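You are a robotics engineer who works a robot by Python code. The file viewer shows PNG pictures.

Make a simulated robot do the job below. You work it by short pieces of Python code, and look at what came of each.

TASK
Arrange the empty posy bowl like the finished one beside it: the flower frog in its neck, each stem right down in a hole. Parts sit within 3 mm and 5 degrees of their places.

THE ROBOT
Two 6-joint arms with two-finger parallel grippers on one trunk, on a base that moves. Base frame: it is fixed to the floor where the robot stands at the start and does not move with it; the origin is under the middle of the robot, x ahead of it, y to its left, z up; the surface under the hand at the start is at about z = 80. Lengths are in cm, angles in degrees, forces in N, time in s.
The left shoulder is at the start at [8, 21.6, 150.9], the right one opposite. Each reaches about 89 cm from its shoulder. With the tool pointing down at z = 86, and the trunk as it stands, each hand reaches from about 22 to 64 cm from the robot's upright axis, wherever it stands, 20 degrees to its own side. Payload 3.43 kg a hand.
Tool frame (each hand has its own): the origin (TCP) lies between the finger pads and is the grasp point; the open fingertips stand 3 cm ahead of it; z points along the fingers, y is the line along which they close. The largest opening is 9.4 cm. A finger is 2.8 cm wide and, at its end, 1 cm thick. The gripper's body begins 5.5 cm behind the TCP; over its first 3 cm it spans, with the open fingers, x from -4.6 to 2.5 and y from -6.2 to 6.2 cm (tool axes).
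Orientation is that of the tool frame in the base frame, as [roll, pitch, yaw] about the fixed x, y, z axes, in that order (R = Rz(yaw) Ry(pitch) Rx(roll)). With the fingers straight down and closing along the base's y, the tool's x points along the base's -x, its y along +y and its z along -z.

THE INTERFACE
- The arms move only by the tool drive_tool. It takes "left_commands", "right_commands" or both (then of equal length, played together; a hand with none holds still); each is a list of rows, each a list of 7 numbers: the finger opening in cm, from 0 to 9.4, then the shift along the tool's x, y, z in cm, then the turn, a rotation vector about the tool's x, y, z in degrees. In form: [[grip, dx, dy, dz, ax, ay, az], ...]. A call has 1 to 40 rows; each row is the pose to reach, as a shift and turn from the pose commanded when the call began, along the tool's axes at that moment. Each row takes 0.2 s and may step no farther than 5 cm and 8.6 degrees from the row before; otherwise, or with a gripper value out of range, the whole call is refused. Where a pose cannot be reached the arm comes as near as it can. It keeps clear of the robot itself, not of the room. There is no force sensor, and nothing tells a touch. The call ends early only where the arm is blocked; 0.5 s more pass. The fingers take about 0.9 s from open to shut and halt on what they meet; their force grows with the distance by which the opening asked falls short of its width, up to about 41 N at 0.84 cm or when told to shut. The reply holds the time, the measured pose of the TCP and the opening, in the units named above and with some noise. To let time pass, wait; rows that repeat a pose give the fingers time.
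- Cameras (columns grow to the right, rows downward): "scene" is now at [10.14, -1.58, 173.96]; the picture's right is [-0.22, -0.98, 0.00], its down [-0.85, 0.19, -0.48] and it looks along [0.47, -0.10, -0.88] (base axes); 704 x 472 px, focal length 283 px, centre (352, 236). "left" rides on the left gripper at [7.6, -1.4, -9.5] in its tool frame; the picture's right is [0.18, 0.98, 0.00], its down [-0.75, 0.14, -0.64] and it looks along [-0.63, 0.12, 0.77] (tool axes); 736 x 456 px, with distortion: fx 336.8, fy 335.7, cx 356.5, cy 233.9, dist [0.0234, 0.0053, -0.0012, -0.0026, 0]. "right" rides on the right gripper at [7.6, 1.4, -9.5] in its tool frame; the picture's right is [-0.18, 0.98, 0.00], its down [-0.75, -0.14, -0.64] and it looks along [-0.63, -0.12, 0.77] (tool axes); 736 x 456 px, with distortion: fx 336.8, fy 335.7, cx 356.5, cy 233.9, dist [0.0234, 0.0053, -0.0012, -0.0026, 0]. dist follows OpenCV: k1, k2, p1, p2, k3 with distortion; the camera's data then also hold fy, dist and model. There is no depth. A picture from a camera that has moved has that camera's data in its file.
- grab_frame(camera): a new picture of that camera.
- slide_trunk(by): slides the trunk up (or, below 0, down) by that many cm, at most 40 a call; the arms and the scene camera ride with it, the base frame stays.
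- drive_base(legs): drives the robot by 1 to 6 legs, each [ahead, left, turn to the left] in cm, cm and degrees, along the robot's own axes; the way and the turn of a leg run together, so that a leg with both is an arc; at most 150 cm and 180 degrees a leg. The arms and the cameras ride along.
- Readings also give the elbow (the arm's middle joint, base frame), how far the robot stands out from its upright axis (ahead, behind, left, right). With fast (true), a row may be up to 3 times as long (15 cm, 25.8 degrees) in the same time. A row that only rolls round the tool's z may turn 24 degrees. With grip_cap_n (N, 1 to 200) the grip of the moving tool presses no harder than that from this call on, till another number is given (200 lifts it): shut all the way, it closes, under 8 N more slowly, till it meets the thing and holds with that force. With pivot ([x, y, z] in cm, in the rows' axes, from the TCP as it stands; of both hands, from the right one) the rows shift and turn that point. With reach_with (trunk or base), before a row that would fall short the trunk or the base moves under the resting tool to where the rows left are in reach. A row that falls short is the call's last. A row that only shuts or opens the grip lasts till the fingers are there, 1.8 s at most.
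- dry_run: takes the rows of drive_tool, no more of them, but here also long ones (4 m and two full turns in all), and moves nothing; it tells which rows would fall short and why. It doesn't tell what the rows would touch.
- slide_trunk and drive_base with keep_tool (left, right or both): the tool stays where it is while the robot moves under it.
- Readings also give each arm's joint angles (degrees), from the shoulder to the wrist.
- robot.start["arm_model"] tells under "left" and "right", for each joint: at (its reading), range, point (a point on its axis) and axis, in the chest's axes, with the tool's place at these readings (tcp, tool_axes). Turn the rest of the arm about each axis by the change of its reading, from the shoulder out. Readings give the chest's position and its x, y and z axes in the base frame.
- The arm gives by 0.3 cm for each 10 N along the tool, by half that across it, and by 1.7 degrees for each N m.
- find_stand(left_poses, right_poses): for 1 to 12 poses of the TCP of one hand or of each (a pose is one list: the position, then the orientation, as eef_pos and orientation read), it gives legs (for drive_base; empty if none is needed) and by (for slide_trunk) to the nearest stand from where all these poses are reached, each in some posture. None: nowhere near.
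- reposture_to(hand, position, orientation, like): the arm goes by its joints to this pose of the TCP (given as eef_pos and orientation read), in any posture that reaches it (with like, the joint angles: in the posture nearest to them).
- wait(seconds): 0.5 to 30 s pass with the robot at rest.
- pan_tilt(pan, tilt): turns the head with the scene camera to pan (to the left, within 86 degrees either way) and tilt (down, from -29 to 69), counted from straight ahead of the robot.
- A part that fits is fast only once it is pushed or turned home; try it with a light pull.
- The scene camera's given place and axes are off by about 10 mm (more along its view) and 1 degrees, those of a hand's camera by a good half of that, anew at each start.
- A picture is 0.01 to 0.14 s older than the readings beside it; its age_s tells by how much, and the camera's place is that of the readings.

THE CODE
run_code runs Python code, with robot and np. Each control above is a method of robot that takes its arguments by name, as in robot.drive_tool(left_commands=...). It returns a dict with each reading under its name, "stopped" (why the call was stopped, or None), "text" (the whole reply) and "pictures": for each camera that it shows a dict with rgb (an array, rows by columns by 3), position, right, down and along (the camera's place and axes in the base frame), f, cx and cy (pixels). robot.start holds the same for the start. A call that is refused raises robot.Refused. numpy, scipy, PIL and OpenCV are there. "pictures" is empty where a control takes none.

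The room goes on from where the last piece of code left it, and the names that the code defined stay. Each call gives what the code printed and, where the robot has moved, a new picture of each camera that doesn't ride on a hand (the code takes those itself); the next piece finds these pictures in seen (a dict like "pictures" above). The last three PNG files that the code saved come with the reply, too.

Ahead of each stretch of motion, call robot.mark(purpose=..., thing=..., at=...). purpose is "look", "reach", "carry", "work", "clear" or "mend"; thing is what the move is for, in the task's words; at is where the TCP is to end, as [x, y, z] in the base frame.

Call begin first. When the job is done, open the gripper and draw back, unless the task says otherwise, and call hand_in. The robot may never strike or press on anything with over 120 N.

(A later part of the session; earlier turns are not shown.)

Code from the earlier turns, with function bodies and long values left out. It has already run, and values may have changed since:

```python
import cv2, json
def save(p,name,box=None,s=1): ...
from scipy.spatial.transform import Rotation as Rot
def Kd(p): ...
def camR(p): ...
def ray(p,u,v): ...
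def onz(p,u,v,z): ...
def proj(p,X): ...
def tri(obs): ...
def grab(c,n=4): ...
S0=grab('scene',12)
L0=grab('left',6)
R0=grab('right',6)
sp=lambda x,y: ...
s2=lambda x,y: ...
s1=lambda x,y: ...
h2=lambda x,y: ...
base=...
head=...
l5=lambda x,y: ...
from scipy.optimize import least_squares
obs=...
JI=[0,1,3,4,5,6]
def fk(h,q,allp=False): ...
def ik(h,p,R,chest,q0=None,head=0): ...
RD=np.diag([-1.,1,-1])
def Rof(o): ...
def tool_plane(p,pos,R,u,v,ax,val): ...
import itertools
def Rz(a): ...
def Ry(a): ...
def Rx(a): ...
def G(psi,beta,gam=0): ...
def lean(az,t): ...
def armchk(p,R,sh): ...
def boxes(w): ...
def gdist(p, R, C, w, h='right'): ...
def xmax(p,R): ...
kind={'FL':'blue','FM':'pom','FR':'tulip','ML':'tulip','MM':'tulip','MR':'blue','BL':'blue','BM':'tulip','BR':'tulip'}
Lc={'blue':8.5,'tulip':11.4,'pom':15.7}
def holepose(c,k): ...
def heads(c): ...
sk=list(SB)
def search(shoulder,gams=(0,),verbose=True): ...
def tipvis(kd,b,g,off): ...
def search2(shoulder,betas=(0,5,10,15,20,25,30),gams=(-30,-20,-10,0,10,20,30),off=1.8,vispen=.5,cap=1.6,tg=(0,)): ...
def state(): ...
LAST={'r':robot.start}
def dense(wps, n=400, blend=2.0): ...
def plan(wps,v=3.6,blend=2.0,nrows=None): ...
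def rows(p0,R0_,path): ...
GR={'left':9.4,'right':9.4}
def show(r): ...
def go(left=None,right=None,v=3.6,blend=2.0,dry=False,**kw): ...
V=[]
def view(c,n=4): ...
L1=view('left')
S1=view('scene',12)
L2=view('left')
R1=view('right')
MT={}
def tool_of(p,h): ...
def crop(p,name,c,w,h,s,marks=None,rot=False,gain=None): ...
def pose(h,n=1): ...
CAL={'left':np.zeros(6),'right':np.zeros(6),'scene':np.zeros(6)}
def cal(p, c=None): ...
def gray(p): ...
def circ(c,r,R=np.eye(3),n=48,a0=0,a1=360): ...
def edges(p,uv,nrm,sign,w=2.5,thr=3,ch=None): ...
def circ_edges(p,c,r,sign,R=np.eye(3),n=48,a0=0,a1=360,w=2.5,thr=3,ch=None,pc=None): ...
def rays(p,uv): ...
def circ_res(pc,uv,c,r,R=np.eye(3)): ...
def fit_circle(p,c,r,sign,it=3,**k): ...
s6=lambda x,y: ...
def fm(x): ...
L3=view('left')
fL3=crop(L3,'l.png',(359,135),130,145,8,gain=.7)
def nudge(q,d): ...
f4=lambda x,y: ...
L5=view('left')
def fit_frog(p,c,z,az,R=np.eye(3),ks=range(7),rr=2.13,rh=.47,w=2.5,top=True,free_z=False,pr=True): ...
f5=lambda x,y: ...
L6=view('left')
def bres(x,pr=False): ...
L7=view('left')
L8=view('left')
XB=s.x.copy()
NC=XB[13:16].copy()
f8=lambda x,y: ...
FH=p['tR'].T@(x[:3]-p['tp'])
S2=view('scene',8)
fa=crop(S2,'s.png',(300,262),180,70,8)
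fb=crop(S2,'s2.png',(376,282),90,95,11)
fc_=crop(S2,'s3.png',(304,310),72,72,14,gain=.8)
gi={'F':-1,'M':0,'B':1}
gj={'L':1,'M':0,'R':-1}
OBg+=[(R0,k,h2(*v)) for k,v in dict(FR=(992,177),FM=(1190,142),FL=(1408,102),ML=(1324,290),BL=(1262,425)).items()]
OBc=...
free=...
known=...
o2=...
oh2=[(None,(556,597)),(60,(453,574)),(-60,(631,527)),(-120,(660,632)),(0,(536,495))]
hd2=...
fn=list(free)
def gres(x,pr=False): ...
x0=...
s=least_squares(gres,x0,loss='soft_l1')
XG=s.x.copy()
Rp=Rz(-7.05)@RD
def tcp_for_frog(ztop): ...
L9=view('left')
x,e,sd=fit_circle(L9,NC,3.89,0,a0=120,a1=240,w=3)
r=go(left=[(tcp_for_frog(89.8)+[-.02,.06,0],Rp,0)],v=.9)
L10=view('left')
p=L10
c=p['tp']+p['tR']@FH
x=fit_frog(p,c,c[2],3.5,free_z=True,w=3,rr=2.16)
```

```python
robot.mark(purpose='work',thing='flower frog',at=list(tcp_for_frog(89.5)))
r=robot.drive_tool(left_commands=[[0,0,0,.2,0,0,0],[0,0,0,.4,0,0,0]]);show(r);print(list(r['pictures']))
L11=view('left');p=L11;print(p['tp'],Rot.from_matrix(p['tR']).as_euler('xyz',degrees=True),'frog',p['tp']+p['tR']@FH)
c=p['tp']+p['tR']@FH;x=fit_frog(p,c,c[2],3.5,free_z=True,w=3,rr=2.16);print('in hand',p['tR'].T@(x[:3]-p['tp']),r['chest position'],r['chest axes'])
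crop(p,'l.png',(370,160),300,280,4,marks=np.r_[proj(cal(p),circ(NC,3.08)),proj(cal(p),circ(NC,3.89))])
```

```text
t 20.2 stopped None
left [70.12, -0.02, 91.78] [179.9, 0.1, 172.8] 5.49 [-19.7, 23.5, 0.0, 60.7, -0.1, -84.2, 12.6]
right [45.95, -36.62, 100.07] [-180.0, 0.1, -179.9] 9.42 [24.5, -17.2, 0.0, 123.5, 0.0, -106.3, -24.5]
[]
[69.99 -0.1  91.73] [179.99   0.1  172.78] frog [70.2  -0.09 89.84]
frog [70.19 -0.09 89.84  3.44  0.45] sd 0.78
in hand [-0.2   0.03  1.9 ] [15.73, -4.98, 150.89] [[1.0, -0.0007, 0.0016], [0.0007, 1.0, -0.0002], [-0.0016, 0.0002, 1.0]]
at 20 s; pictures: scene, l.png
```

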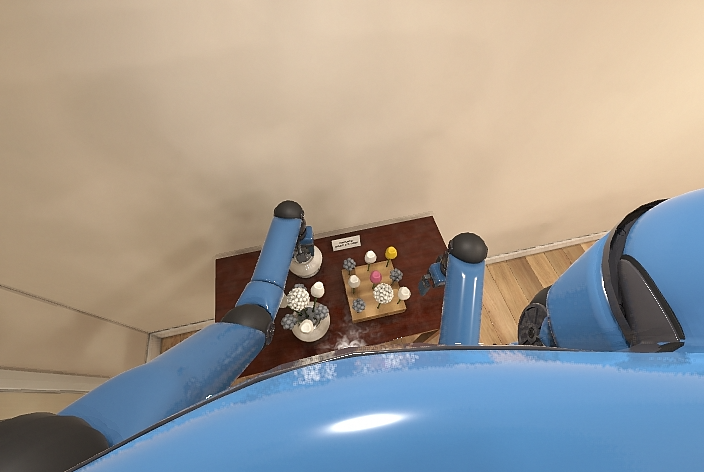

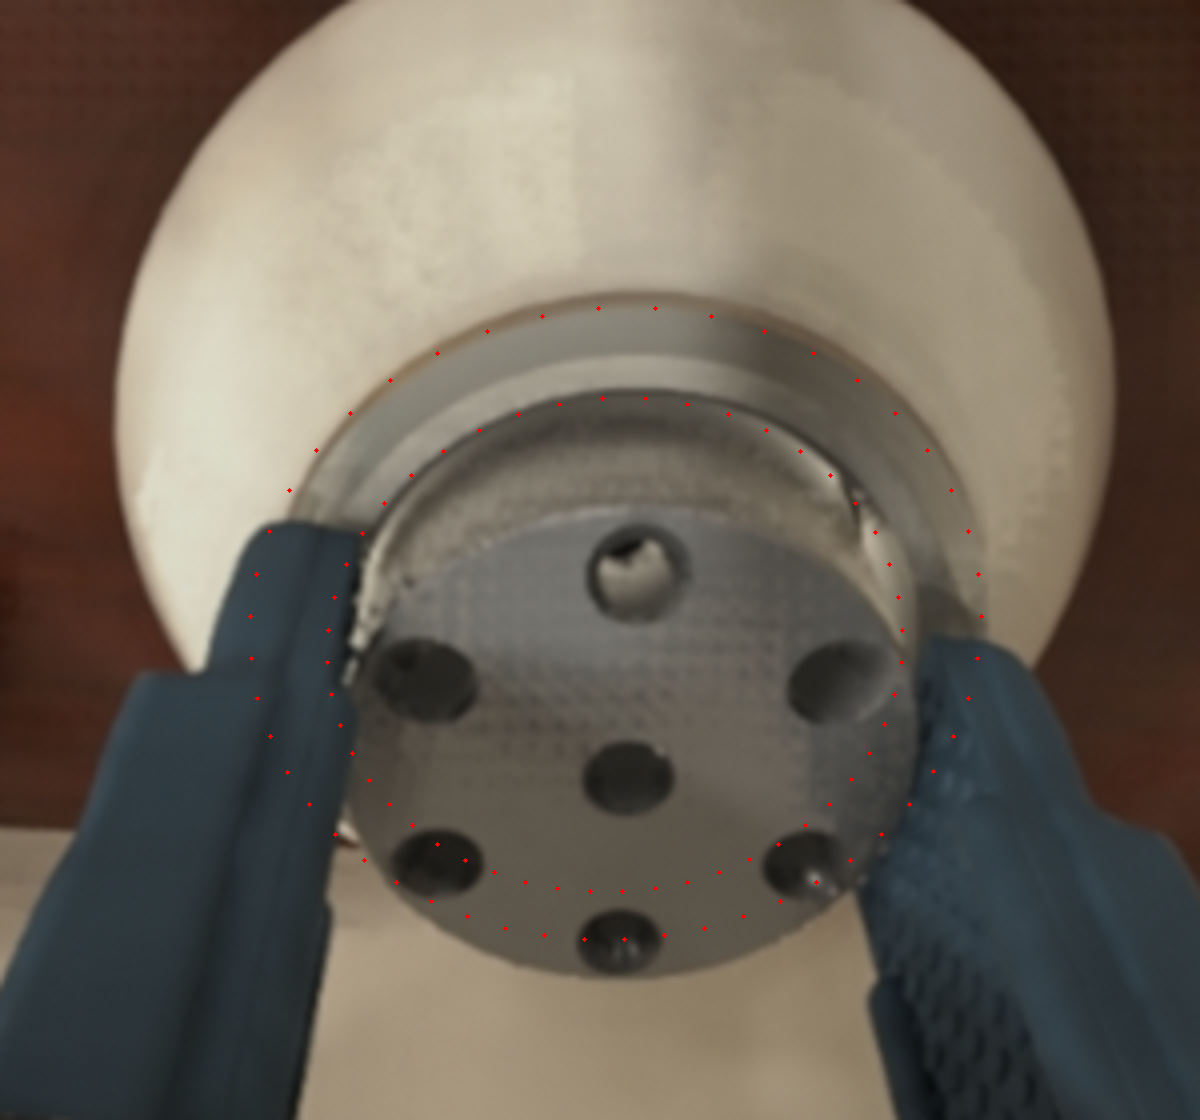

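```python
g=robot.grab_frame(camera='right');print(g['text'],g['taken']);p,R=tool_of(g['pictures']['right'],'right');print(p,Rot.from_matrix(R).as_euler('xyz',degrees=True))
print(r['text'])
def fkw(h,r):
    q=np.array(r[h+'_joint angles'])[JI];T,Rt=fk(h,q);Rc=np.array(r['chest axes']).T
    return np.array(r['chest position'])+Rc@T,Rc@Rt
for h in('left','right'): print(fkw(h,r)[0],Rot.from_matrix(fkw(h,r)[1]).as_euler('xyz',degrees=True))
print(robot.dry_run(left_commands=[[7,0,0,-3,0,0,0]]))
a,b=[cv2.cvtColor(q['rgb'],cv2.COLOR_RGB2GRAY).astype(np.float32) for q in(L10,L11)]
print('picture shift',cv2.phaseCorrelate(a[0:120,100:230].copy(),b[0:120,100:230].copy()),cv2.phaseCorrelate(a[150:250,520:700].copy(),b[150:250,520:700].copy()))
print([ (k,v) for k,v in seen['scene'].items() if k!='rgb'],robot.grab_frame(camera='scene')['pictures']['scene']['position'])
```

```text
taken 
[ 45.98 -36.69 100.  ] [-179.93   -0.02 -179.89]
time: 20.2
left_eef_pos: [70.12, -0.02, 91.78]
left_orientation: [179.9, 0.1, 172.8]
left_opening: 5.49
left_joint angles: [-19.7, 23.5, 0.0, 60.7, -0.1, -84.2, 12.6]
left_elbow: [40.8, 10.41, 118.92]
right_eef_pos: [45.95, -36.62, 100.07]
right_orientation: [-180.0, 0.1, -179.9]
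right_opening: 9.42
right_joint angles: [24.5, -17.2, 0.0, 123.5, 0.0, -106.3, -24.5]
right_elbow: [17.78, -23.77, 115.18]
left joints allow a turn about the tool's z of: [180.0, -160.0]
trunk travel left (down, up): [-84.0, 0.0]
robot x, y, heading: [15.71, -4.95, -0.0]
stands out: [58.9, 37.1, 35.6, 37.8]
chest position: [15.73, -4.98, 150.89]
chest axes: [[1.0, -0.0007, 0.0016], [0.0007, 1.0, -0.0002], [-0.0016, 0.0002, 1.0]]
head pan, tilt: [-12.5, 61.1]
[70.01  0.03 91.85] [179.9    0.13 172.85]
[ 45.91 -36.66 100.12] [-180.      0.1   179.96]
{'stopped': None, 'text': 'every row is in reach', 'every row is in reach': '', 'pictures': {}}
picture shift ((0.41627677379923966, -0.16387259807637378), 0.885988200387837) ((0.18888894836871373, -0.13798971478463784), 1.053960157500373)
[('position', array([ 25.79,  -6.59, 173.99])), ('right', array([-0.22, -0.98, -0.  ])), ('down', array([-0.85,  0.19, -0.48])), ('along', array([ 0.47, -0.1 , -0.87])), ('f', 283.2), ('cx', 352.0), ('cy', 236.0), ('age_s', 0.038)] [ 25.79  -6.59 173.99]
at 20 s; pictures: scene
```

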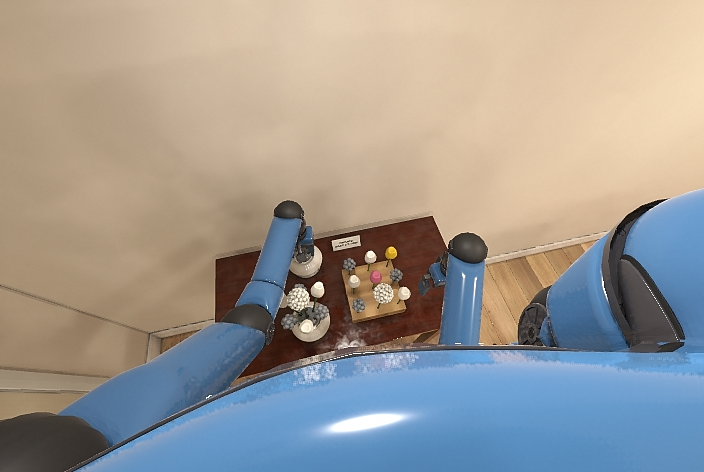

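```python
RDG=[(L0,robot.start['left_eef_pos'],robot.start['left_orientation']),(L1,[66.91,17.23,104.08],[-179.9,-.1,180]),(L2,[66.87,17.22,104.09],[-179.9,-.1,180]),(L3,[74.11,18.13,90.85],[-179.7,-.1,-180]),
(L5,[75.08,21.39,88.99],[179.8,-.1,180]),(L6,[74.95,21.74,85.87],[179.8,.3,-179.9]),(L7,[75.08,21.71,85.67],[179.8,.2,-179.9]),(L8,[71.08,6.32,97.65],[179.8,-.2,174.5]),(L9,[70.1,-.24,94.38],[-180,.1,172.8]),
(L10,[70.14,-.02,91.83],[179.9,-.1,172.9]),(L11,[70.12,-.02,91.78],[179.9,.1,172.8]),(R0,robot.start['right_eef_pos'],robot.start['right_orientation']),(R1,[46.09,-36.76,100.13],[-180,-.1,-180])]
def setpose(p,pos,ori):
    if 'raw' not in p: p['raw']=(p['position'].copy(),camR(p))
    h=p['cam'];p['tp']=np.array(pos,float);p['tR']=Rof(ori);p['position']=p['tp']+p['tR']@MT[h][0];p['right'],p['down'],p['along']=(p['tR']@MT[h][1]).T
for p,a,b in RDG: setpose(p,a,b)
def pose(h,n=1):
    r=LAST['r'];return np.array(r[h+'_eef_pos'],float),Rof(r[h+'_orientation']),r[h+'_opening']
def view(c,n=4):
    p=grab(c,n);p['cam']=c
    if c!='scene': r=LAST['r'];setpose(p,r[c+'_eef_pos'],r[c+'_orientation']);p['open']=r[c+'_opening']
    V.append(p);return p
s=least_squares(bres,np.r_[XB[:24],np.zeros(len(XB)-24)],loss='soft_l1');print(s.x[:24],np.std(s.fun),s.cost);print(s.x[24:].reshape(-1,6))
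XB2=s.x.copy();c2=XB2[:6]
pc=cal(L3,c2);m=XB2[6:9]+XB2[10]*Rz(XB2[11]+180)[:,0];o,d=ray(pc,*fL3(522,330))
for dep in (2,2.5,3,3.5):
    X=o+d*(m[2]-dep-o[2])/d[2];v=Rz(-XB2[11]-180)@(m-X);print(dep,v,np.degrees(np.arctan2(v[0],v[2])).round(1))
pc=cal(L5,c2);m=np.r_[XB2[21:23],XB2[8]]+XB2[10]*Rz(XB2[23]+180)[:,0]
crop(L5,'l.png',f5(645,297),40,40,20,gain=.6)
for dep in (2,2.5,3,3.5):
  print(dep,[(proj(pc,m-dep*lean(XB2[23]+180,t)[:,2])[0]-np.round(np.array(f5(645,297))-20)+.5)*20 for t in (16,18,20,22)])
```

```text
[-0.77 -0.46  0.87  0.17  0.03 -0.16 74.01 17.4  83.69  2.8   2.17  8.97  0.49 70.23 -0.07 88.05  3.04  2.94  0.26 -0.71 -0.15 75.17 21.75 10.56] 0.4430234883109507 103.96559539862106
[[-0.04 -0.01  0.03 -0.03  0.02 -0.01]
 [ 0.06 -0.02 -0.    0.   -0.03  0.01]
 [ 0.05 -0.02 -0.01  0.   -0.03 -0.01]
 [-0.02  0.01 -0.11  0.01  0.03  0.  ]
 [ 0.    0.05 -0.01  0.01  0.01  0.01]
 [-0.   -0.05  0.04 -0.01 -0.02 -0.01]
 [-0.02  0.03  0.01  0.01  0.01  0.  ]]
2 [ 0.8  -0.04  2.  ] 21.7
2.5 [ 0.96 -0.03  2.5 ] 21.0
3 [ 1.13 -0.03  3.  ] 20.6
3.5 [ 1.29 -0.02  3.5 ] 20.3
2 [array([378.45, 321.26]), array([377.64, 352.4 ]), array([376.89, 383.49]), array([376.22, 414.51])]
2.5 [array([364.94, 302.31]), array([363.98, 340.19]), array([363.1 , 377.97]), array([362.31, 415.64])]
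3 [array([352.15, 284.39]), array([351.06, 328.64]), array([350.07, 372.75]), array([349.17, 416.71])]
3.5 [array([340.04, 267.41]), array([338.84, 317.71]), array([337.74, 367.82]), array([336.75, 417.71])]
at 20 s; pictures: l.png
```

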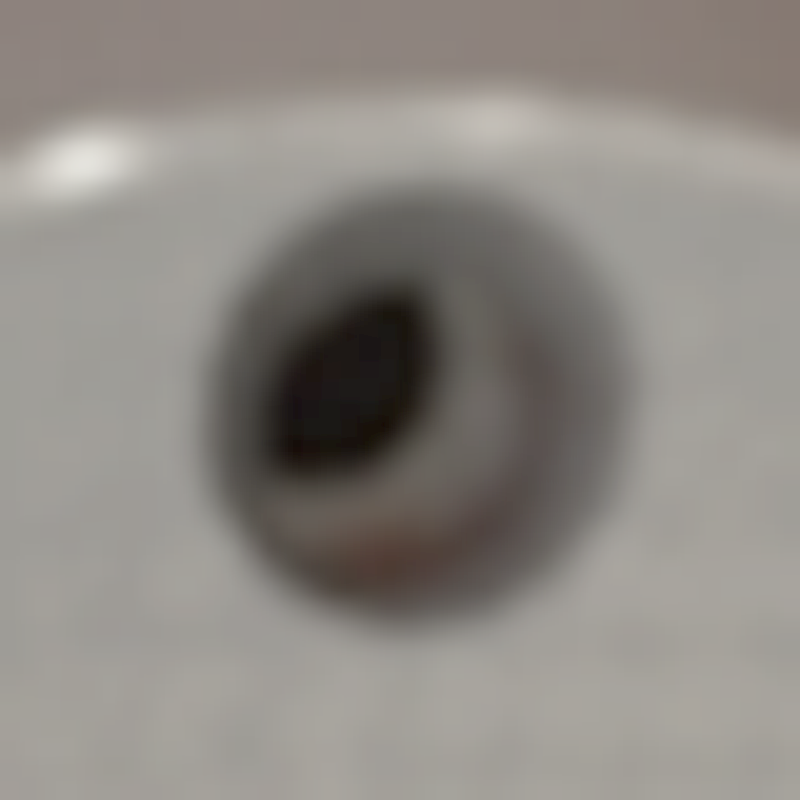

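```python
CAL['left']=XB2[:6].copy();XB=XB2;NC=XB[13:16].copy()
s=least_squares(gres,XG,loss='soft_l1');XG=s.x.copy();CAL['scene']=XG[:6].copy();CAL['right']=XG[6:12].copy();print(XG[:28])
gc=XG[12:15]
SB={a+b:gc+Rz(XG[16])@[gi[a]*XG[15],gj[b]*XG[15],0] for a in 'FMB' for b in 'LMR'}
for k,w in (('MR',142),('FL',146),('FR',138),('ML',130),('FM',226)):
    X=SB[k]+[0,0,Lc[kind[k]]];print(k,w/11/283.2*(X-cal(S2)['position'])@cal(S2)['along'])
c=L11['tp']+L11['tR']@FH;x=fit_frog(L11,c,c[2],3.5,free_z=True,w=3,rr=2.17);FR_=x.copy()
rad={'blue':2.0,'tulip':2.0,'pom':2.9}; Lc={'blue':8.7,'tulip':11.2,'pom':15.85}; Lg={'blue':8.7,'tulip':10.5,'pom':15.85}
holes={'c':(0,0,'pom'),'far':(3.5,19,'blue'),'farL':(63.5,19,'tulip'),'nearL':(123.5,19,'blue'),'near':(183.5,19,'tulip'),'nearR':(243.5,19,'blue'),'farR':(303.5,19,'tulip')}
def holepose(c,k):
    az,t,_=holes[k]; R=lean(az,t); return np.array(c)+(2.14 if t else 0)*Rz(az)[:,0]+1.1*R[:,2],R
cE=[70.3,0,89.9];cF=[48.8,1.63,89.9]
HE,HF=heads(cE),heads(cF); rH=np.array([rad[holes[k][2]] for k in holes])
HS=np.array([SB[k]+[0,0,Lc[kind[k]]] for k in sk]); rS=np.array([rad[kind[k]] for k in sk])
SH=np.array([23.85,-26.55,150.75])
search2(SH);search2(SH,tg=(-10,0,10));search2(SH,gams=(-10,0,10));search2(SH,gams=(0,),betas=(0,5,10,15,20,25,30,40,50));
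```

```text
[ -0.48  -0.15  -0.51   0.39   0.72   0.93  -0.2    0.04   0.01   0.69  -0.1   -0.32  54.36 -20.43  83.66   6.65  -1.27   8.84   4.    48.82   1.66
  89.89  17.4    3.47   8.69  11.04  15.82   1.08]
MR 3.9945043440819936
FL 3.8910446559152487
FR 3.6294825363783523
ML 3.49136739181564
FM 5.61966220800027
frog [70.31 -0.01 89.87  3.24  0.46] sd 0.79
[ 23.85 -26.55 150.75] 0.76
   [1.0, 'ML', 'near', 5.0, 0.0, 80.0, 80.0, 1.1, 4.2, 78.9]
   [1.3, 'FL', 'far', 30.0, 20.0, -50.0, -20.0, 1.7, 1.6, 30.6]
   [0.8, 'BM', 'farL', 20.0, 0.0, 90.0, 90.0, 0.9, 1.1, 23.5]
   [0.9, 'MR', 'nearL', 5.0, 0.0, 40.0, 40.0, 1.0, 1.4, 89.7]
   [1.5, 'FR', 'farR', 20.0, 0.0, 70.0, 60.0, 2.0, 1.7, 23.5]
   [1.5, 'BL', 'nearR', 5.0, 0.0, -10.0, -30.0, 2.8, 1.5, 89.7]
   [1.1, 'FM', 'c', 15.0, 0.0, 10.0, 10.0, 4.5, 2.8, 5.3]
[ 23.85 -26.55 150.75] 0.57
   [1.1, 'BM', 'farR', 0.0, -10.0, 40.0, 60.0, 1.2, 1.3, 90.6]
   [1.2, 'BL', 'far', 0.0, 30.0, 10.0, -90.0, 1.7, 1.8, 128.8]
   [1.5, 'FM', 'c', 10.0, -10.0, 20.0, 20.0, 2.5, 3.3, 22.1]
   [1.6, 'FL', 'nearR', 20.0, 0.0, 20.0, 20.0, 2.5, 1.6, 41.2]
   [1.5, 'FR', 'near', 10.0, -10.0, -30.0, -30.0, 2.2, 1.7, 55.5]
   [1.3, 'ML', 'farL', 5.0, -10.0, 90.0, 90.0, 3.4, 1.4, 73.4]
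   [1.0, 'MR', 'nearL', 10.0, -10.0, 40.0, 40.0, 1.1, 1.1, 69.1]
[ 23.85 -26.55 150.75] 0.81
   [0.8, 'MR', 'far', 20.0, 10.0, 10.0, 0.0, 0.9, 1.0, 49.9]
   [1.5, 'FR', 'farR', 20.0, 0.0, 70.0, 60.0, 2.0, 1.7, 23.5]
   [0.8, 'BM', 'farL', 20.0, 0.0, 90.0, 90.0, 0.9, 1.1, 23.5]
   [1.6, 'BL', 'nearL', 0.0, 0.0, 10.0, 10.0, 2.9, 2.6, 104.8]
   [1.1, 'FM', 'c', 15.0, 0.0, 10.0, 10.0, 4.4, 2.8, 5.3]
   [1.2, 'ML', 'near', 5.0, 0.0, 50.0, 40.0, 1.3, 1.6, 78.9]
   [1.1, 'FL', 'nearR', 0.0, 10.0, -30.0, -30.0, 4.2, 1.2, 111.1]
[ 23.85 -26.55 150.75] 0.9
   [1.0, 'BM', 'near', 5.0, 0.0, -40.0, -40.0, 1.1, 2.4, 78.9]
   [1.3, 'BL', 'far', 25.0, 0.0, 0.0, 0.0, 1.3, 1.9, 23.7]
   [1.0, 'FR', 'farL', 20.0, 0.0, 70.0, 90.0, 1.1, 1.1, 23.5]
   [1.1, 'MR', 'nearL', 10.0, 0.0, 40.0, 40.0, 1.1, 1.3, 74.1]
   [1.1, 'FM', 'c', 15.0, 0.0, 10.0, 10.0, 4.4, 3.0, 5.3]
   [1.4, 'FL', 'nearR', 20.0, 0.0, 30.0, 100.0, 2.0, 1.7, 41.2]
   [0.7, 'ML', 'farR', 15.0, 0.0, 0.0, 30.0, 0.9, 0.7, 42.9]
at 20 s; pictures: none, as the robot has not moved
```

```python
def gpts(w,h='right'):
    bc,bh=boxes(w);P=[c+hh*np.array(s) for c,hh in zip(bc,bh) for s in itertools.product((-1,0,1),repeat=3)]
    sg=1 if h=='right' else -1;cam=np.array([7.6,1.4*sg,-9.5])-1.3*np.array([-.63,-.12*sg,.77])
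    return np.array(P+[cam+2.8*np.array(e) for e in np.r_[np.eye(3),-np.eye(3)]])
GP=gpts(9.4,'left');camL=dict(cal(L11));camL['position']=L11['tR'].T@(camL['position']-L11['tp']);camL['right'],camL['down'],camL['along']=(L11['tR'].T@camR(cal(L11))).T
mask=np.ones((456,736),np.uint8)
for poly in ([(240,135),(262,140),(262,220),(220,335),(50,335),(95,280),(180,172)],[(495,180),(520,185),(570,235),(700,390),(510,365),(465,235)],[(0,335),(135,315),(700,372),(736,400),(736,456),(0,456)]): cv2.fillPoly(mask,[np.array(poly)],0)
mask[0]=mask[-1]=0;mask[:,0]=mask[:,-1]=0;DT=cv2.distanceTransform(mask,cv2.DIST_L2,3)
T=np.array([[70.3+a,b,z] for a,b,z in [(3,0,90),(-3,0,90),(0,3,90),(0,-3,90),(4,0,96),(-4,0,96),(0,4,96),(0,-4,96),(0,0,88)]])
rng=np.random.default_rng(0);res=[];SHL=np.array([23.85,16.6,150.75])
for i in range(40000):
    az,el,d,ps,b=rng.uniform([85,22,20,-120,0],[135,45,36,0,70])
    C=np.array([70.3,0,91])+d*Rz(az)@Ry(-el)[:,0];R=G(ps,b);p=C-R@camL['position']
    W=p+GP@R.T
    if W[:,0].max()>78 or W[:,2].min()<84 or W[W[:,2]>94,1].min()<17 or W[:,1].min()<13: continue
    D,wp=armchk(p,R,SHL)
    if D>66 or wp>108: continue
    Tt=(T-p)@R
    if ((Tt-camL['position'])@camL['along']).min()<5: continue
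    uv=proj(camL,Tt).round().astype(int)
    if uv.min()<0 or uv[:,0].max()>735 or uv[:,1].max()>455: continue
    m=DT[uv[:,1],uv[:,0]].min()
    if m<15: continue
    if (gdist(p[None],R[None],HF,9.4,'left')-rH).min()<5: continue
    res.append((d+.15*el+.03*abs(ps)+.03*b,az,el,d,ps,b,*p,m,*uv.mean(0),D,wp))
res.sort();print(np.array(res[:12]).round(1))
```

```text
[[ 39.6  96.6  22.6  33.  -83.5  23.5  70.   20.5  98.7  16.1 311.3 269.8  57.4  99.5]
 [ 40.7 123.   24.6  35.1 -26.1  38.3  63.7  23.9 103.4  16.4 121.3 111.6  44.2  80.5]
 [ 40.8 109.8  24.4  34.5 -42.3  43.7  69.3  23.7 104.1  16.4 145.6  83.7  50.1  85.2]
 [ 41.2 100.2  22.7  34.2 -85.8  35.   67.7  20.4 101.3  48.7 353.8 205.2  56.1 106. ]
 [ 41.4  99.4  22.9  34.2 -88.1  35.3  67.6  20.3 101.5  57.2 362.9 203.6  56.4 107.3]
 [ 41.4 111.8  25.7  35.1 -38.4  42.8  68.6  24.1 104.9  16.2 132.2  73.4  48.5  85.1]
 [ 41.4 107.8  27.7  35.  -40.   37.8  70.6  24.1 105.   26.  116.2  86.3  50.   87.8]
 [ 43.   93.9  29.9  35.2 -88.1  20.6  70.7  20.8 103.1  34.1 325.4 243.6  55.8 107.3]]
at 20 s; pictures: none, as the robot has not moved
```

```python
res=[];T2=np.r_[HE,HF,[[48.8,1.6,90]]]
for i in range(150000):
    az,el,d,ps,b=rng.uniform([85,10,30,-110,35],[130,30,42,-50,75])
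    C=np.array([70.3,0,91])+d*Rz(az)@Ry(-el)[:,0];R=G(ps,b);p=C-R@camL['position']
    D,wp=armchk(p,R,SHL)
    if D>66 or wp>111: continue
    W=p+GP@R.T
    if W[:,0].max()>78 or W[:,2].min()<84 or W[:,1].min()<17: continue
    uv=proj(camL,(np.r_[T,T2]-p)@R).round().astype(int)
    uv=np.clip(uv,0,[735,455]);m=DT[uv[:,1],uv[:,0]]
    if m[:9].min()<15: continue
    res.append((d-.7*np.minimum(m[9:],20).sum()/20+.02*b,az,el,d,ps,b,*p,m[:9].min(),(m[9:16]>15).sum(),(m[16:]>15).sum(),D,wp))
res.sort();print(np.array(res[:12]).round(1))
```

```text
[[ 24.7  98.1  13.   32.7 -90.4  62.9  67.9  20.6 100.9  40.1   7.    6.   63.9 108.5]
 [ 24.9  97.7  10.4  32.8 -89.   66.7  68.3  21.3 100.2  28.6   7.    6.   65.6 107. ]
 [ 24.9  96.8  11.2  32.6 -92.   63.7  68.3  20.8 100.   46.8   7.    4.   65.4 107.7]
 [ 25.2  92.7  14.3  33.2 -92.6  62.7  70.4  21.1 101.7  29.6   7.    6.   65.8 107.5]
 [ 25.3  95.4  13.7  33.4 -91.1  58.1  69.2  21.2 100.6  59.2   7.    6.   64.1 106.8]
 [ 25.4  95.3  13.1  32.6 -89.1  60.7  69.7  20.7 100.5  48.2   7.    5.   64.6 105.3]
 [ 25.4  96.9  14.5  33.1 -93.   60.4  68.   20.7 101.4  48.7   7.    5.   63.7 110. ]
 [ 25.6  94.   11.7  32.8 -94.5  59.8  69.3  20.8  99.6  69.7   7.    5.   65.9 106.2]
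 [ 25.6 100.6  10.3  33.9 -87.4  67.5  66.8  22.2 100.5  25.8   7.    7.   64.6 108.9]
 [ 25.6  92.   13.6  32.4 -90.9  61.6  71.2  20.5 101.   38.2   6.    5.   66.  104.5]
 [ 25.6  97.5  19.8  33.8 -89.9  53.6  68.3  20.3 103.2  59.2   7.    6.   60.3 110. ]
 [ 25.6  94.3  11.   32.6 -92.2  54.8  69.6  20.7  98.2  53.5   7.    4.   65.1 102.9]]
at 20 s; pictures: none, as the robot has not moved
```

```python
def pathcheck(path,h,C,rr,label=''):
    p=np.array([a[0] for a in path]);R=np.array([a[1] for a in path])
    d=np.array([gdist(p[i:i+1],R[i:i+1],C,max(path[i][2],3.5),h)[0]-rr for i in range(len(p))])
    D,wp=armchk(p,R,SH if h=='right' else SHL)
    print(label,'clear',d.min().round(2),'at row',d.min(1).argmin(),'obj',d.min(0).argmin(),'xmax',xmax(p,R).max().round(1),'D',D.max().round(1),'wp',wp.max().round(1),'rows',len(path))
p0,R0_,_=pose('left');pc0=p0+[0,0,-.42]
PL_=(np.array([68.5,21,102.]),G(-88,56))
path=[(p0,R0_,0),(p0,R0_,7.2)]+plan([(p0,R0_,7.2),(p0+[0,0,4.5],R0_,7.6),(np.array([69.5,9,100.]),G(-35,16),9),(*PL_,9.4)],v=3.9,blend=2.5)
pathcheck(path,'left',HF,rH)
cm=rows(pc0,R0_,path);print(robot.dry_run(left_commands=cm)['text'])
robot.mark(purpose='clear',thing='flower frog',at=list(PL_[0]))
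r=robot.drive_tool(left_commands=cm);GR['left']=9.4;show(r)
LO=view('left',8);save(LO,'l.png',None,2)
S3=view('scene',8);fs3=crop(S3,'s.png',(330,285),160,120,8)
```

```text
clear 3.62 at row 0 obj 1 xmax 75.3 D 62.4 wp 107.9 rows 18
every row is in reach
t 24.6 stopped None
left [68.55, 20.91, 102.07] [-179.5, 56.1, 92.8] 9.39 [26.0, 22.6, 0.0, 64.5, 53.0, -107.9, -105.9]
right [46.22, -36.68, 99.95] [-180.0, 0.0, -179.9] 9.42 [24.5, -17.2, 0.0, 123.5, 0.0, -106.3, -24.5]
at 25 s; pictures: scene, l.png, s.png
```

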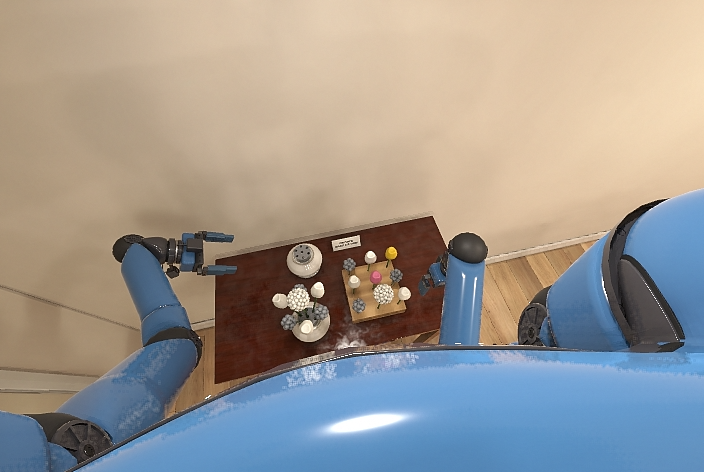

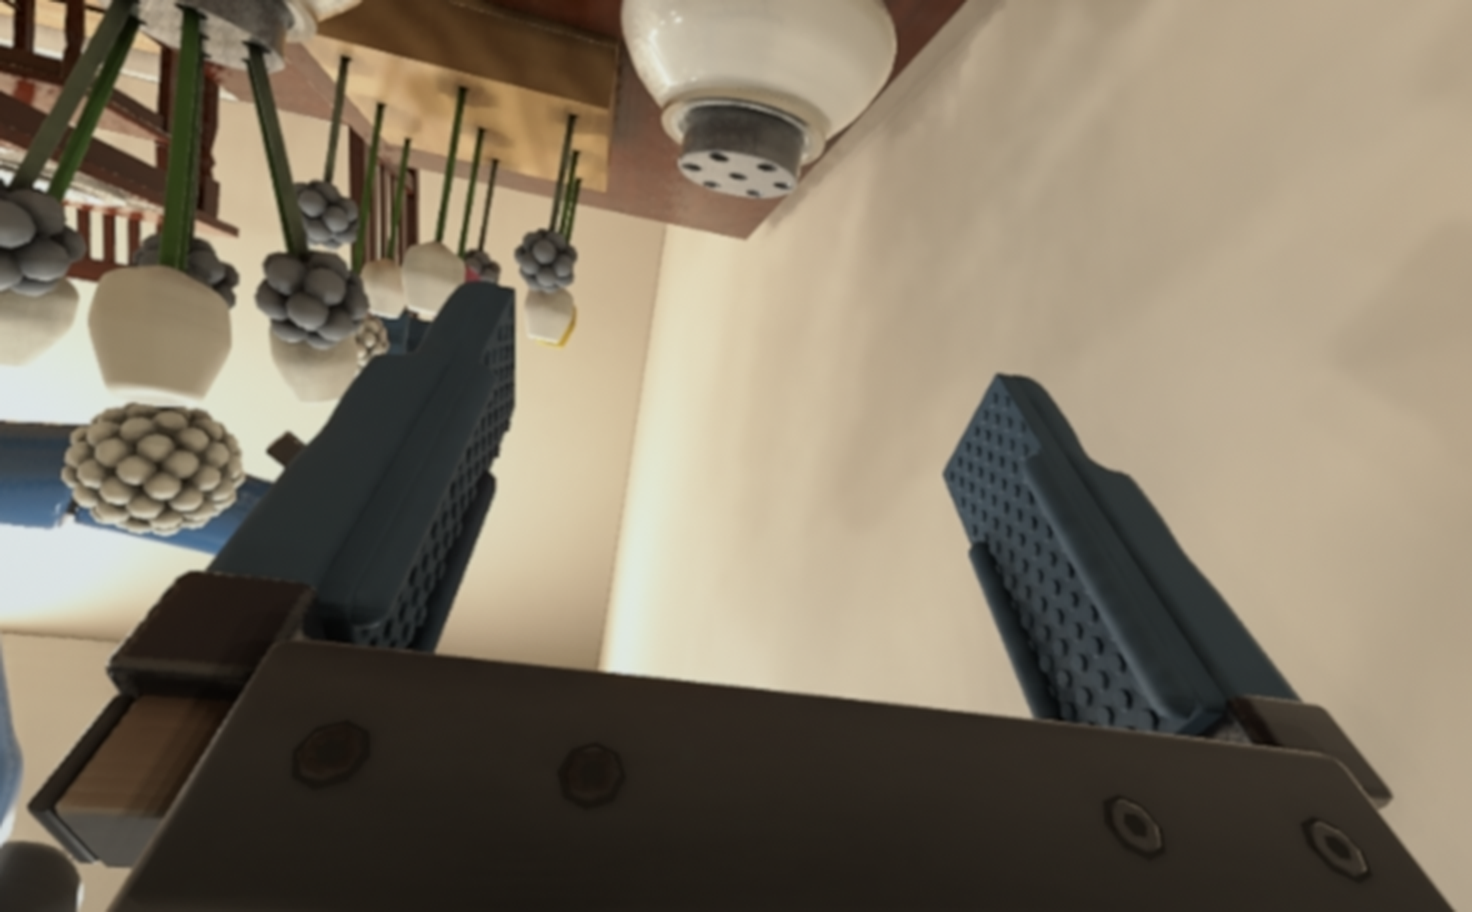

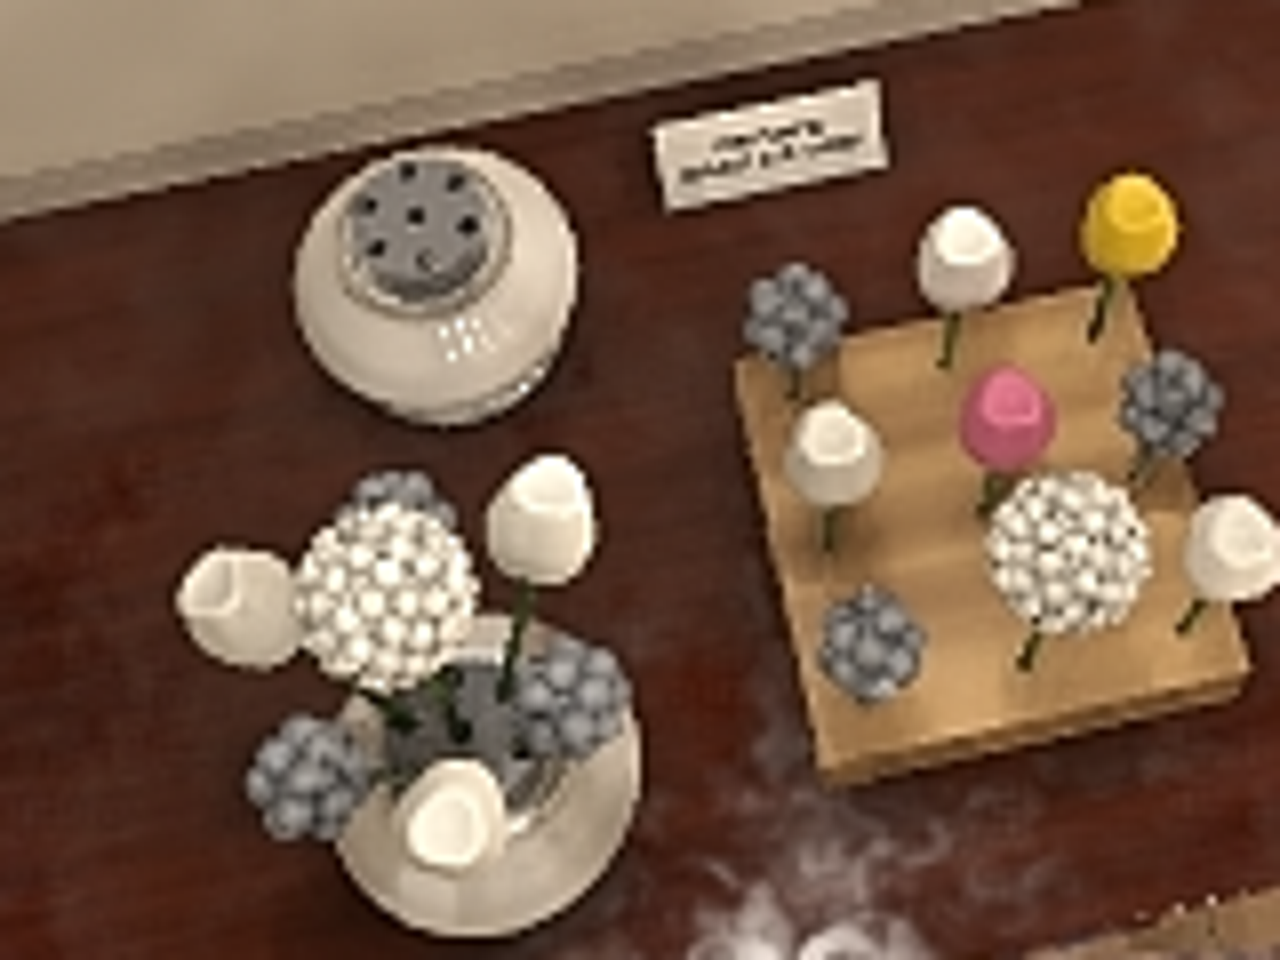

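```python
def frogholes(x,rr=2.17): return np.array([x[:3]+rr*Rz(x[3]+60*k)[:,0] for k in range(6)]+[x[:3]])
pc=cal(LO)
mk=np.r_[proj(pc,frogholes(FR_)),proj(pc,HF),proj(pc,frogholes(np.array([48.8,1.63,89.9,3.5]))),proj(pc,HS),proj(pc,np.array(list(SB.values())))]
fo1=crop(LO,'l.png',(100,140),200,280,5,marks=mk)
fo2=crop(LO,'l2.png',(230,100),180,180,7,marks=mk)
fo3=crop(LO,'l3.png',(372,72),100,70,12,marks=mk)
```

```text
at 25 s; pictures: l.png, l2.png, l3.png
```

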